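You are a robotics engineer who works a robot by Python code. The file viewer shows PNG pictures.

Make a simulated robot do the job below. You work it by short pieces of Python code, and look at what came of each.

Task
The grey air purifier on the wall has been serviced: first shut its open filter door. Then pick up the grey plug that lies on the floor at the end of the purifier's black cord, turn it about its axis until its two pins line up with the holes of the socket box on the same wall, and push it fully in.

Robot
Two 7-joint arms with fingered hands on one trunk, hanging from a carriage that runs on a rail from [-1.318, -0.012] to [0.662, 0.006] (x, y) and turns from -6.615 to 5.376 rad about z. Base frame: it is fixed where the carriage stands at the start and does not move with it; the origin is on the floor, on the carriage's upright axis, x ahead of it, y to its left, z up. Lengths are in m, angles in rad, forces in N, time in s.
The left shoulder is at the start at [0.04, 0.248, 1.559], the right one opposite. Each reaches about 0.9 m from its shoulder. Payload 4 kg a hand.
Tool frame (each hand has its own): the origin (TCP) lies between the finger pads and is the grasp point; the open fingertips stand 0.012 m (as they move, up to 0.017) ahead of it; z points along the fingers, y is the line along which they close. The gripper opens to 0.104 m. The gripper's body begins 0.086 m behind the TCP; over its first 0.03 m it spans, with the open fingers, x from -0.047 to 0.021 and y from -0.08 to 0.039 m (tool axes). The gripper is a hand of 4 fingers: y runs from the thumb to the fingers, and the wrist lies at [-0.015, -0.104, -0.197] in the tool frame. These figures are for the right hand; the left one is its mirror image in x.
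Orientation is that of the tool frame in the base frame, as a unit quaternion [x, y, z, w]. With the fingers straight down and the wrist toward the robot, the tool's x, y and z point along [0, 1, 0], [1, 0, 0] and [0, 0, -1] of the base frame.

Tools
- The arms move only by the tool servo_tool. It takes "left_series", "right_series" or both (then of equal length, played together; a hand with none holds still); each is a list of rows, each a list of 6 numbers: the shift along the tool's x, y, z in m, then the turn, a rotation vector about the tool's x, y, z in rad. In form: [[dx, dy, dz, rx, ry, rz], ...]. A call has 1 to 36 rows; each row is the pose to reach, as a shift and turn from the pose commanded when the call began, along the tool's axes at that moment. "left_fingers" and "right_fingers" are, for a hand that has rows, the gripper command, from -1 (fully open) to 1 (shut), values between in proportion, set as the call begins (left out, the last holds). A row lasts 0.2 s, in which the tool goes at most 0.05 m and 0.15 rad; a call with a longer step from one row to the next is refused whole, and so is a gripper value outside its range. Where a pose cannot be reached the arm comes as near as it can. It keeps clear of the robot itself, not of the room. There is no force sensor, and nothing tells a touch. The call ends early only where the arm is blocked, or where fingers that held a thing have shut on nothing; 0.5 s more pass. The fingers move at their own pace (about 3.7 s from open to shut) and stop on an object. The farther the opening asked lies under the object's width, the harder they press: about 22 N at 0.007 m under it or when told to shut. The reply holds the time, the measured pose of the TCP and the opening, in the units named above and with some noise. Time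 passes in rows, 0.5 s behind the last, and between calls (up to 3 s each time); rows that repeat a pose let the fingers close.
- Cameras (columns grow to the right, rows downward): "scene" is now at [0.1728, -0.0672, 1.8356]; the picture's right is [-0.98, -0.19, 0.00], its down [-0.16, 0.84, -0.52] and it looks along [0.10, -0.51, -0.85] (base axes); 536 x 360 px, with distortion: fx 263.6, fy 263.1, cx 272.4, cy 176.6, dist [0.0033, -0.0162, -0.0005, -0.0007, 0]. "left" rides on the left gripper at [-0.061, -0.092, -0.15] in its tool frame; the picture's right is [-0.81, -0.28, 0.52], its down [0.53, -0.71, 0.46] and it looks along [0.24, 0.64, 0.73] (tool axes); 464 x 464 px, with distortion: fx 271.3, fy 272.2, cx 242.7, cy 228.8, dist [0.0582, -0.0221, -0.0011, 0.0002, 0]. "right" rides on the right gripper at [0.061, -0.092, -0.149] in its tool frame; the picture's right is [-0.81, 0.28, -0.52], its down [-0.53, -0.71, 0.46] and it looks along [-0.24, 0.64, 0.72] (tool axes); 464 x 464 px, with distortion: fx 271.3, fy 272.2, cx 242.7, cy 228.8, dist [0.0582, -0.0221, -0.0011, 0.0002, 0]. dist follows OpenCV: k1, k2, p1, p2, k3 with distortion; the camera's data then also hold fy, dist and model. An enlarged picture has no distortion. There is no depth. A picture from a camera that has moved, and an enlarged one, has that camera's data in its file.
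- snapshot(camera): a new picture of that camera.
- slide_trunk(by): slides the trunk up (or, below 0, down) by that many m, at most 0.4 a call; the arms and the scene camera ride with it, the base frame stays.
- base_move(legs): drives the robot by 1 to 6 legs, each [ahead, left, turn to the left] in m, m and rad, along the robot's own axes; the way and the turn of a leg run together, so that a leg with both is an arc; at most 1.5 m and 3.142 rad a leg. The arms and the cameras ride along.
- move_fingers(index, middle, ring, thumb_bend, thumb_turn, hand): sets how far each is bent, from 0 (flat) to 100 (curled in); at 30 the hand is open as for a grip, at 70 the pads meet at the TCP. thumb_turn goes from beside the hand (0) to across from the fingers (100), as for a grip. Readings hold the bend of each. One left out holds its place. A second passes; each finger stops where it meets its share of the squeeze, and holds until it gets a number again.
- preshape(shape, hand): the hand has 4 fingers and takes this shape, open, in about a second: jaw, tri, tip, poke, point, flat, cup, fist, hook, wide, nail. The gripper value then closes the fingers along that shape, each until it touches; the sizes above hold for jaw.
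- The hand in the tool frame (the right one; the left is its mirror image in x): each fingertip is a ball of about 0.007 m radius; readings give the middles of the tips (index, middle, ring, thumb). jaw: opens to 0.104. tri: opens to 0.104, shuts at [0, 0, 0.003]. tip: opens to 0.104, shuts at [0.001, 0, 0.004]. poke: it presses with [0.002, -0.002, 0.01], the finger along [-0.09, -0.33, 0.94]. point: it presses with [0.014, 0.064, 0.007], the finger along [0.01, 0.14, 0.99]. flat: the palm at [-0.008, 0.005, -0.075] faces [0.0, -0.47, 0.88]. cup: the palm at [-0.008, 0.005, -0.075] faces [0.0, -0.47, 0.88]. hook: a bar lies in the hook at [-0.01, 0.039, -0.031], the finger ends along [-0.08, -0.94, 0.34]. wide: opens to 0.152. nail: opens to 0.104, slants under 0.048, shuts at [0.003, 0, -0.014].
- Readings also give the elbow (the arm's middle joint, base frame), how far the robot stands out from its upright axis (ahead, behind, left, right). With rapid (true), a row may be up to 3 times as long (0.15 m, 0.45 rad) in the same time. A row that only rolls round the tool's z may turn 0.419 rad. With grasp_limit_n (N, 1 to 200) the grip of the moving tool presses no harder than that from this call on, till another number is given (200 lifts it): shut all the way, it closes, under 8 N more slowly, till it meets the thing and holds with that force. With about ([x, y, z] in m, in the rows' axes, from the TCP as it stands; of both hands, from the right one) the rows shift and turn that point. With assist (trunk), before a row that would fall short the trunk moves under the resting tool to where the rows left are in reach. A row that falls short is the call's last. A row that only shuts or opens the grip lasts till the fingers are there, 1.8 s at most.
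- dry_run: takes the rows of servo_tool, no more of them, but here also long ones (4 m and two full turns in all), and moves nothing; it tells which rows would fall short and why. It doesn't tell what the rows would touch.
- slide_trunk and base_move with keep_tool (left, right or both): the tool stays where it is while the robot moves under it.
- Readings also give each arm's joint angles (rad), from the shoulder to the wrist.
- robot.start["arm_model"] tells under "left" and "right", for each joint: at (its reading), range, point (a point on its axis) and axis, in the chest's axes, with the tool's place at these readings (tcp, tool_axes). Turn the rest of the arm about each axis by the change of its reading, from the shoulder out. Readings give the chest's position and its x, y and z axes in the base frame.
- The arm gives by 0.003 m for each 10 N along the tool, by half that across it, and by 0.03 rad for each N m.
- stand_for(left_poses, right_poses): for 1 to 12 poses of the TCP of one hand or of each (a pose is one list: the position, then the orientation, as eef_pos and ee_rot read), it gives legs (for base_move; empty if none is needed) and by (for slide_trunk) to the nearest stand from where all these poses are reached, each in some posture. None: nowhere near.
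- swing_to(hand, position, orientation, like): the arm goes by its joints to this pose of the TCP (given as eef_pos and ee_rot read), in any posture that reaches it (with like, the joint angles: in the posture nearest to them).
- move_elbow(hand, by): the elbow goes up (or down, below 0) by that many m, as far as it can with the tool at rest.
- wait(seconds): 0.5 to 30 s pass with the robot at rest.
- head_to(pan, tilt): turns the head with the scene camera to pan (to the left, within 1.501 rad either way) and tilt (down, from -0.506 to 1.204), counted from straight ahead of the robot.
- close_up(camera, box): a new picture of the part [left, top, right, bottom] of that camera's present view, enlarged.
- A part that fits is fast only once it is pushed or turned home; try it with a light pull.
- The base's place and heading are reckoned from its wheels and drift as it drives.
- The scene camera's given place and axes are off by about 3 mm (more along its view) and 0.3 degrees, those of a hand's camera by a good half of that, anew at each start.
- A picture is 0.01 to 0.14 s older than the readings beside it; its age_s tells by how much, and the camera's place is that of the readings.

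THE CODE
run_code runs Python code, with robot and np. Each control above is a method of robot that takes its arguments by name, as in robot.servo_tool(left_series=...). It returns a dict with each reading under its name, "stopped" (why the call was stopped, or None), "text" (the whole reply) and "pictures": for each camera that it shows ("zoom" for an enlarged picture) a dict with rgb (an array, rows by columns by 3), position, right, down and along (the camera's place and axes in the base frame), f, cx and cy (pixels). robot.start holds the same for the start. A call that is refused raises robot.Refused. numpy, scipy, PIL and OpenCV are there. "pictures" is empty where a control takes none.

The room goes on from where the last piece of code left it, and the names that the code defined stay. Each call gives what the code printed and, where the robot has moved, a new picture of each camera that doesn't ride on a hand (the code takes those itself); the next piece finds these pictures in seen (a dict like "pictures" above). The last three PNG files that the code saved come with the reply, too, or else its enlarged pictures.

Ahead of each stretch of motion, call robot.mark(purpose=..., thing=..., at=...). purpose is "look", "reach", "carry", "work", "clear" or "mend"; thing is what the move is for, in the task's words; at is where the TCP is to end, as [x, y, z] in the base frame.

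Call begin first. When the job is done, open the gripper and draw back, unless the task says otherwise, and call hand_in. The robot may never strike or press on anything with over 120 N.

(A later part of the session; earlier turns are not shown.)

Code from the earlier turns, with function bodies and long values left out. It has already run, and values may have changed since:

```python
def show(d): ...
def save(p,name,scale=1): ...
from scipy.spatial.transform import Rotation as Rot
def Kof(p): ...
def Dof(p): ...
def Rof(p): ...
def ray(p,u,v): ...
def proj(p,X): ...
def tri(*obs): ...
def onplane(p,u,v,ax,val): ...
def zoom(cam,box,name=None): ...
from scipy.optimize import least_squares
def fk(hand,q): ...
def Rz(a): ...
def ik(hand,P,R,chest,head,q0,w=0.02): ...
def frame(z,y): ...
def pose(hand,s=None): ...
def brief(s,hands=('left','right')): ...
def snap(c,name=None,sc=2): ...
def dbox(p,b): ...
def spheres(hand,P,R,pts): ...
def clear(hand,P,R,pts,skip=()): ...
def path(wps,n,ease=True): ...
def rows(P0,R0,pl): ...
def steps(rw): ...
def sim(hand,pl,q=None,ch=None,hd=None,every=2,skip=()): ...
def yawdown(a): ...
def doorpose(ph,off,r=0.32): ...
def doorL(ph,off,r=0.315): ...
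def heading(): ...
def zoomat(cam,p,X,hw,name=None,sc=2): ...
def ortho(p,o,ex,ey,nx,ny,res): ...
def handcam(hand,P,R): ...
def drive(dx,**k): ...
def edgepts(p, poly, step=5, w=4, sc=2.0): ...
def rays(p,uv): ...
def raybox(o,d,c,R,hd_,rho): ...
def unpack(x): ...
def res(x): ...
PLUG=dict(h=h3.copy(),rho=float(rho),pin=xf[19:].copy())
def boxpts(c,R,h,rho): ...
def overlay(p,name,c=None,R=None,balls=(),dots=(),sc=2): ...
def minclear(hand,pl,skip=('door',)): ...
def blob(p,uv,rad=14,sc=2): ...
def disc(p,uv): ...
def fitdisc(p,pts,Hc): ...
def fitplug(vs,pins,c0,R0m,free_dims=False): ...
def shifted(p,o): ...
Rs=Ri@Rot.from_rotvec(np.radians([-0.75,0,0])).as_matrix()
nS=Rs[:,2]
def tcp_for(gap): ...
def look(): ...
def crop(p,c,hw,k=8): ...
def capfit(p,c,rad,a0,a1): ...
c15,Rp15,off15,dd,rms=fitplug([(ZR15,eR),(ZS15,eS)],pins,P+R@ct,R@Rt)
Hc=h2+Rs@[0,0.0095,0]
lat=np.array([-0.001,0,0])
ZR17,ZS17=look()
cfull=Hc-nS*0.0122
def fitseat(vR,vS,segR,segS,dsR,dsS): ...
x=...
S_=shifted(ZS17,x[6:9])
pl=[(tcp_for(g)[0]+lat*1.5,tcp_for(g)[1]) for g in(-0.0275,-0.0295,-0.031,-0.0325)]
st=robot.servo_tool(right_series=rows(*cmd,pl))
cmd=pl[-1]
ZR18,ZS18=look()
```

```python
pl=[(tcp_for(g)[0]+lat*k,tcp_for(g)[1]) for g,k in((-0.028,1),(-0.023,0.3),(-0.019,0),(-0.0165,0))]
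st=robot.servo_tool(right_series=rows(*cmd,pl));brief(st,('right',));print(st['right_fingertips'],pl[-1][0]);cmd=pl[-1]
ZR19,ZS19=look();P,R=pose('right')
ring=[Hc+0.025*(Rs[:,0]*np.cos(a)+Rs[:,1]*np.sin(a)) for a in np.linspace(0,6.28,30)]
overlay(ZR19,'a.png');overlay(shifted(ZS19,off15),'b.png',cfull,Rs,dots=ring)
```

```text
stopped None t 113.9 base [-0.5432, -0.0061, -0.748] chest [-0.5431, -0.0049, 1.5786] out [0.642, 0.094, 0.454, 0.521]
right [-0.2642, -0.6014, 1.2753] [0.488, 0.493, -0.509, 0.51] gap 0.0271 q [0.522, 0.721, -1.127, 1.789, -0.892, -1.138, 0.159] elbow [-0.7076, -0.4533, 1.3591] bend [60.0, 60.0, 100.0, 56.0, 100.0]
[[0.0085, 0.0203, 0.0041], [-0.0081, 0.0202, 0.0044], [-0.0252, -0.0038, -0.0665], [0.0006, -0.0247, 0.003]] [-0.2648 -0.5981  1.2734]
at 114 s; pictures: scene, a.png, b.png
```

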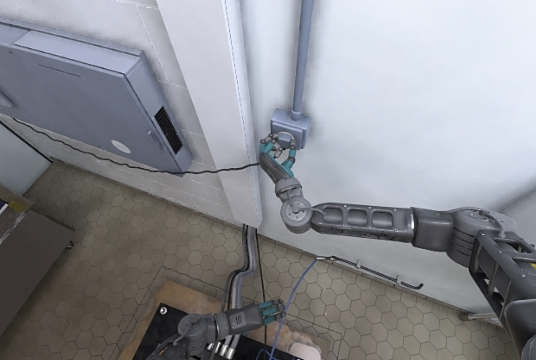

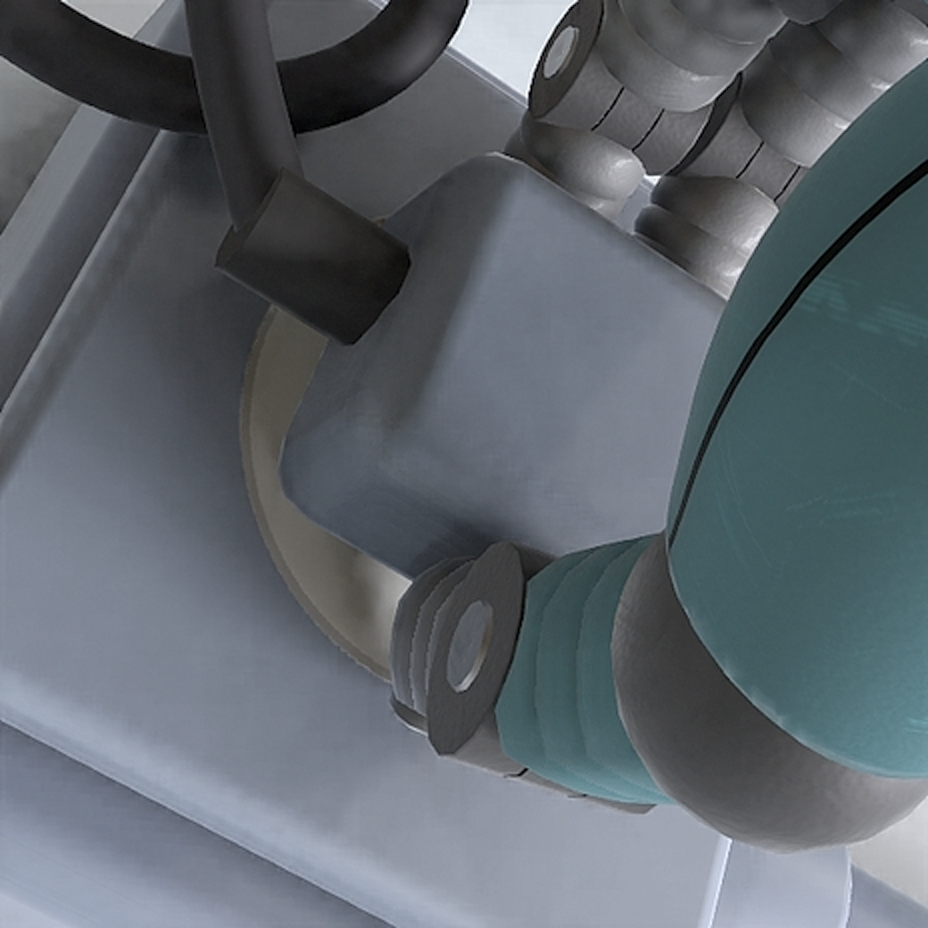

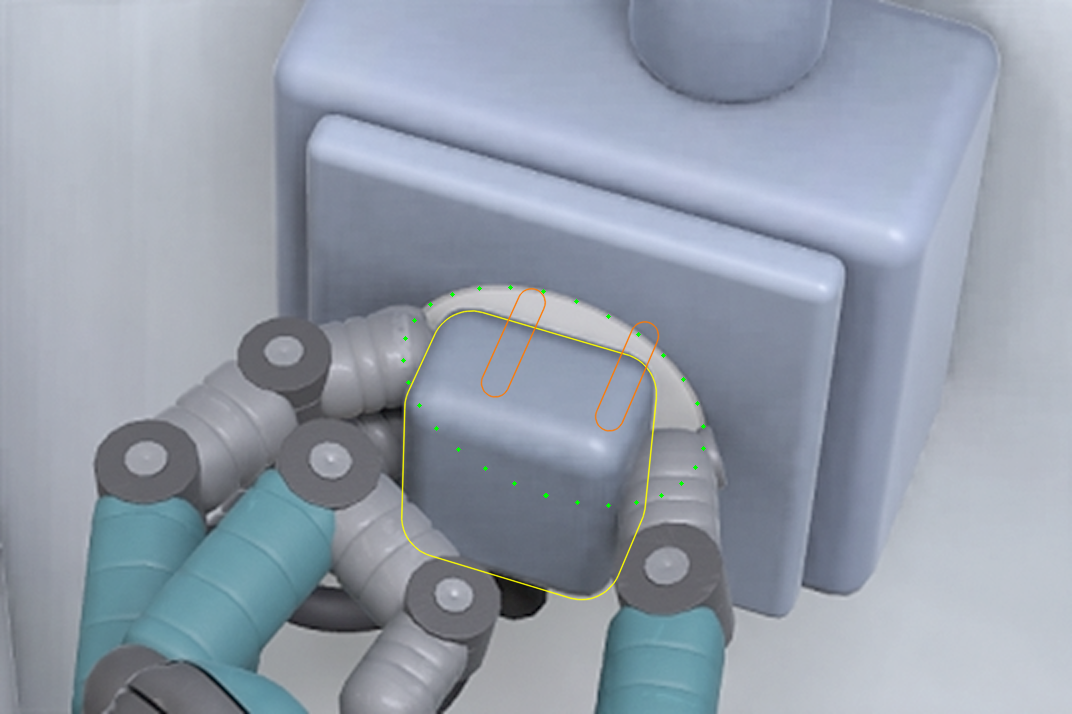

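```python
back=(cmd[0]-nS*0.14+[0,0,0.01],cmd[1])
robot.mark(purpose='clear',thing='grey plug',at=[float(v) for v in back[0]])
st=robot.servo_tool(right_series=[[0,0,0,0,0,0]],right_fingers=-1);brief(st,('right',))
if st['right_finger_gap']>0.05:
    st=robot.servo_tool(right_series=rows(*cmd,path([cmd,back],7)));brief(st)
R20=snap('right');S20=snap('scene')
ZR20=zoomat('right',R20,cfull,45);ZS20=zoomat('scene',S20,cfull,30)
overlay(ZR20,'a.png');overlay(shifted(ZS20,off15),'b.png',cfull,Rs,dots=ring)
ZD=zoomat('scene',S20,[0.27,-0.57,1.36],70,'zd.png')
```

```text
stopped None t 117.1 base [-0.5432, -0.0061, -0.748] chest [-0.5432, -0.0049, 1.5786] out [0.665, 0.094, 0.454, 0.519]
right [-0.264, -0.5993, 1.274] [-0.488, -0.492, 0.511, -0.509] gap 0.0958 q [0.522, 0.717, -1.129, 1.789, -0.892, -1.141, 0.154] elbow [-0.7086, -0.4507, 1.3553] bend [31.0, 30.0, 95.0, 34.0, 97.0]
stopped None t 119.0 base [-0.5432, -0.0061, -0.748] chest [-0.5432, -0.0049, 1.5788] out [0.57, 0.094, 0.454, 0.467]
left [-0.3708, -0.192, 0.9487] [0.864, -0.422, -0.119, 0.246] gap 0.0972 q [0.384, 0.508, -1.435, 1.251, -0.705, 0.668, 0.93] elbow [-0.1707, 0.1677, 1.3051] bend [31.0, 30.0, 30.0, 34.0, 97.0]
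right [-0.2636, -0.459, 1.2844] [-0.489, -0.493, 0.51, -0.509] gap 0.0958 q [0.426, 0.555, -1.236, 1.96, -1.016, -1.405, -0.023] elbow [-0.6856, -0.4132, 1.3173] bend [31.0, 30.0, 95.0, 34.0, 97.0]
at 120 s; pictures: scene, a.png, b.png, zd.png
```

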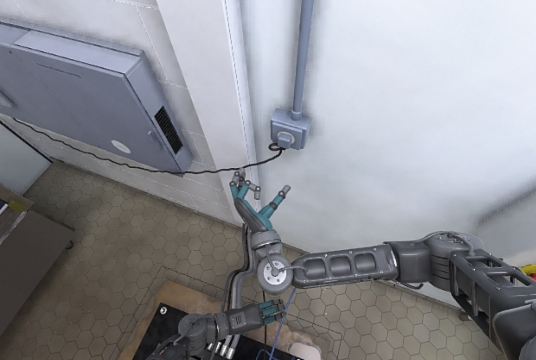

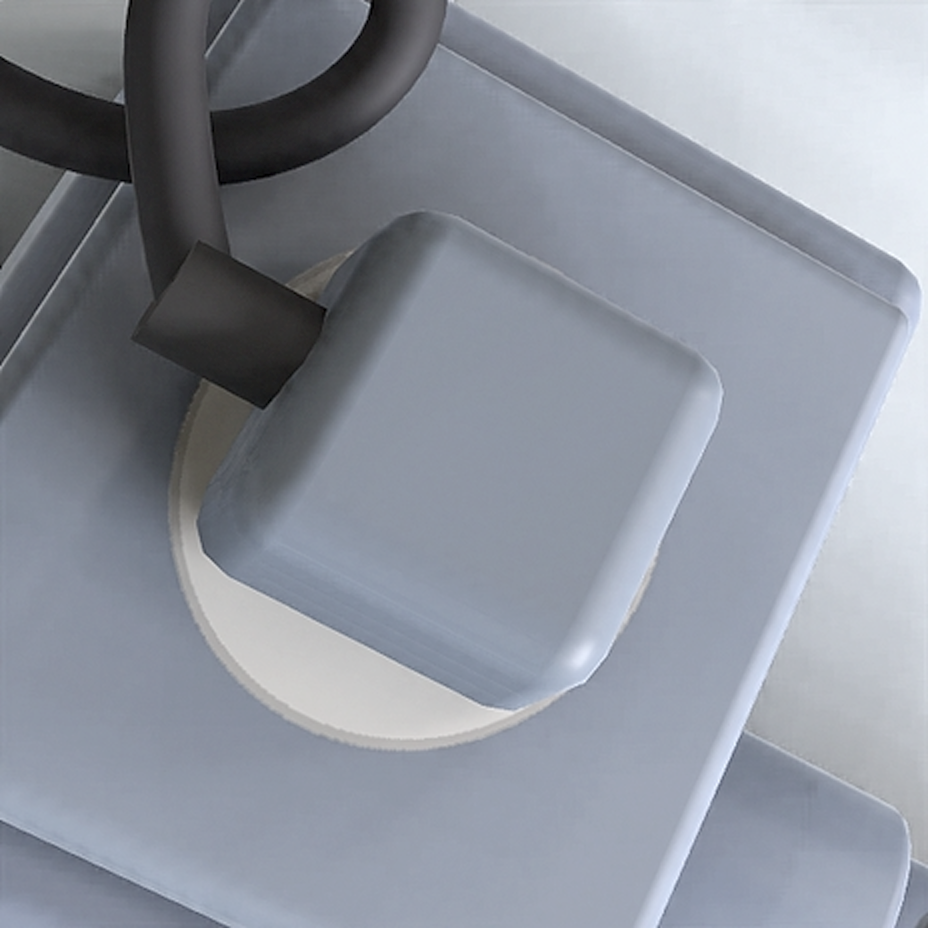

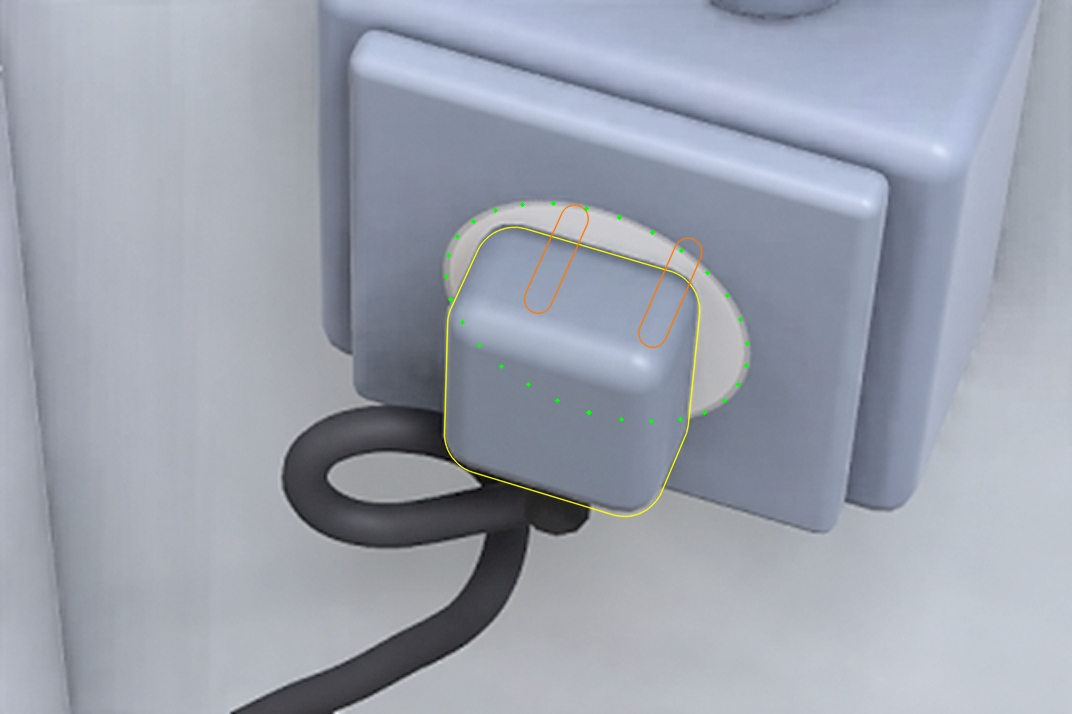

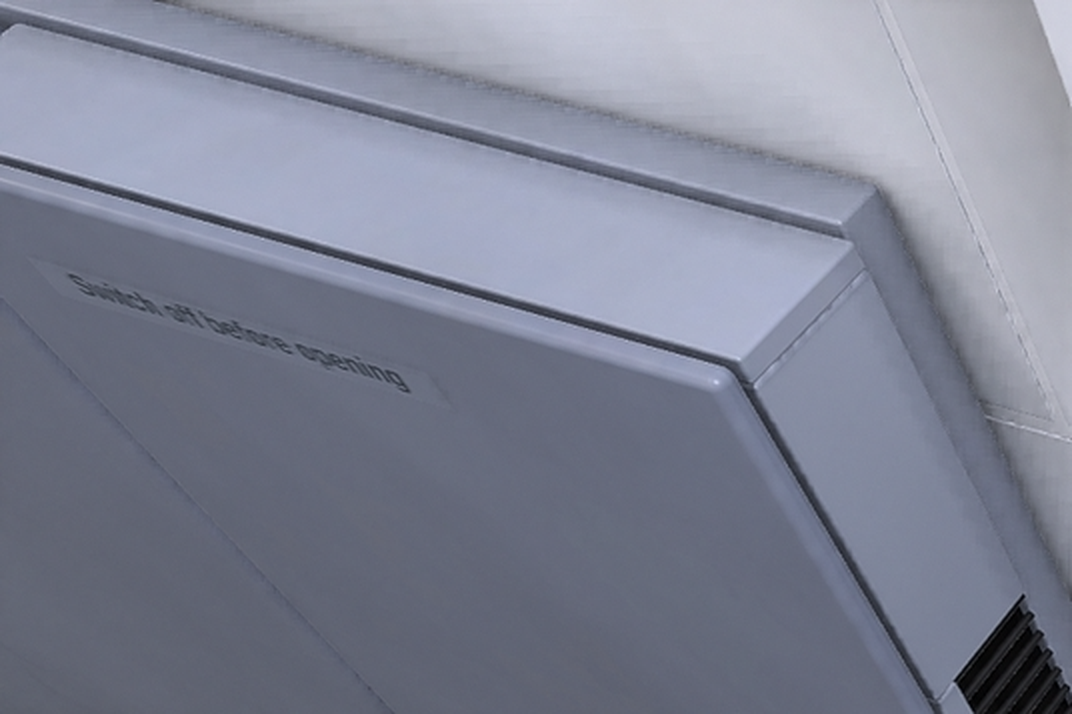

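```python
x20=fitseat(ZR20,ZS20,[[(322,298),(352,252),(395,218),(420,210),(450,214),(690,348),(715,370),(722,400),(715,430),(610,650),(588,682)],[(520,710),(485,705),(232,577),(204,552),(197,520),(206,487),(252,410)]],
  [[(458,290),(480,242),(495,228),(518,225),(665,267),(688,278),(698,300),(688,415),(660,488),(645,508),(620,513),(480,470),(452,455),(446,430),(449,315)]],
  [[(200,382),(178,440),(168,500),(175,565),(200,630),(240,683),(300,727),(360,748),(425,750),(490,735),(545,705)],[(288,285),(345,252)]],
  [[(450,297),(443,265),(452,235),(480,210),(520,201),(570,201),(620,214),(670,240),(712,275),(740,315),(750,355),(742,388),(720,408),(695,417)]])
```

```text
gap mm -0.39 tilt deg [-0.37 -0.95  0.36] lateral [-0.0003  0.0005] Hc [-0.2643 -0.6149  1.2749] off [ 0.0072 -0.0031 -0.0027] rms 0.89
at 120 s; pictures: none, as the robot has not moved
```

Request:
hand_in()

```text
Handed in.
```

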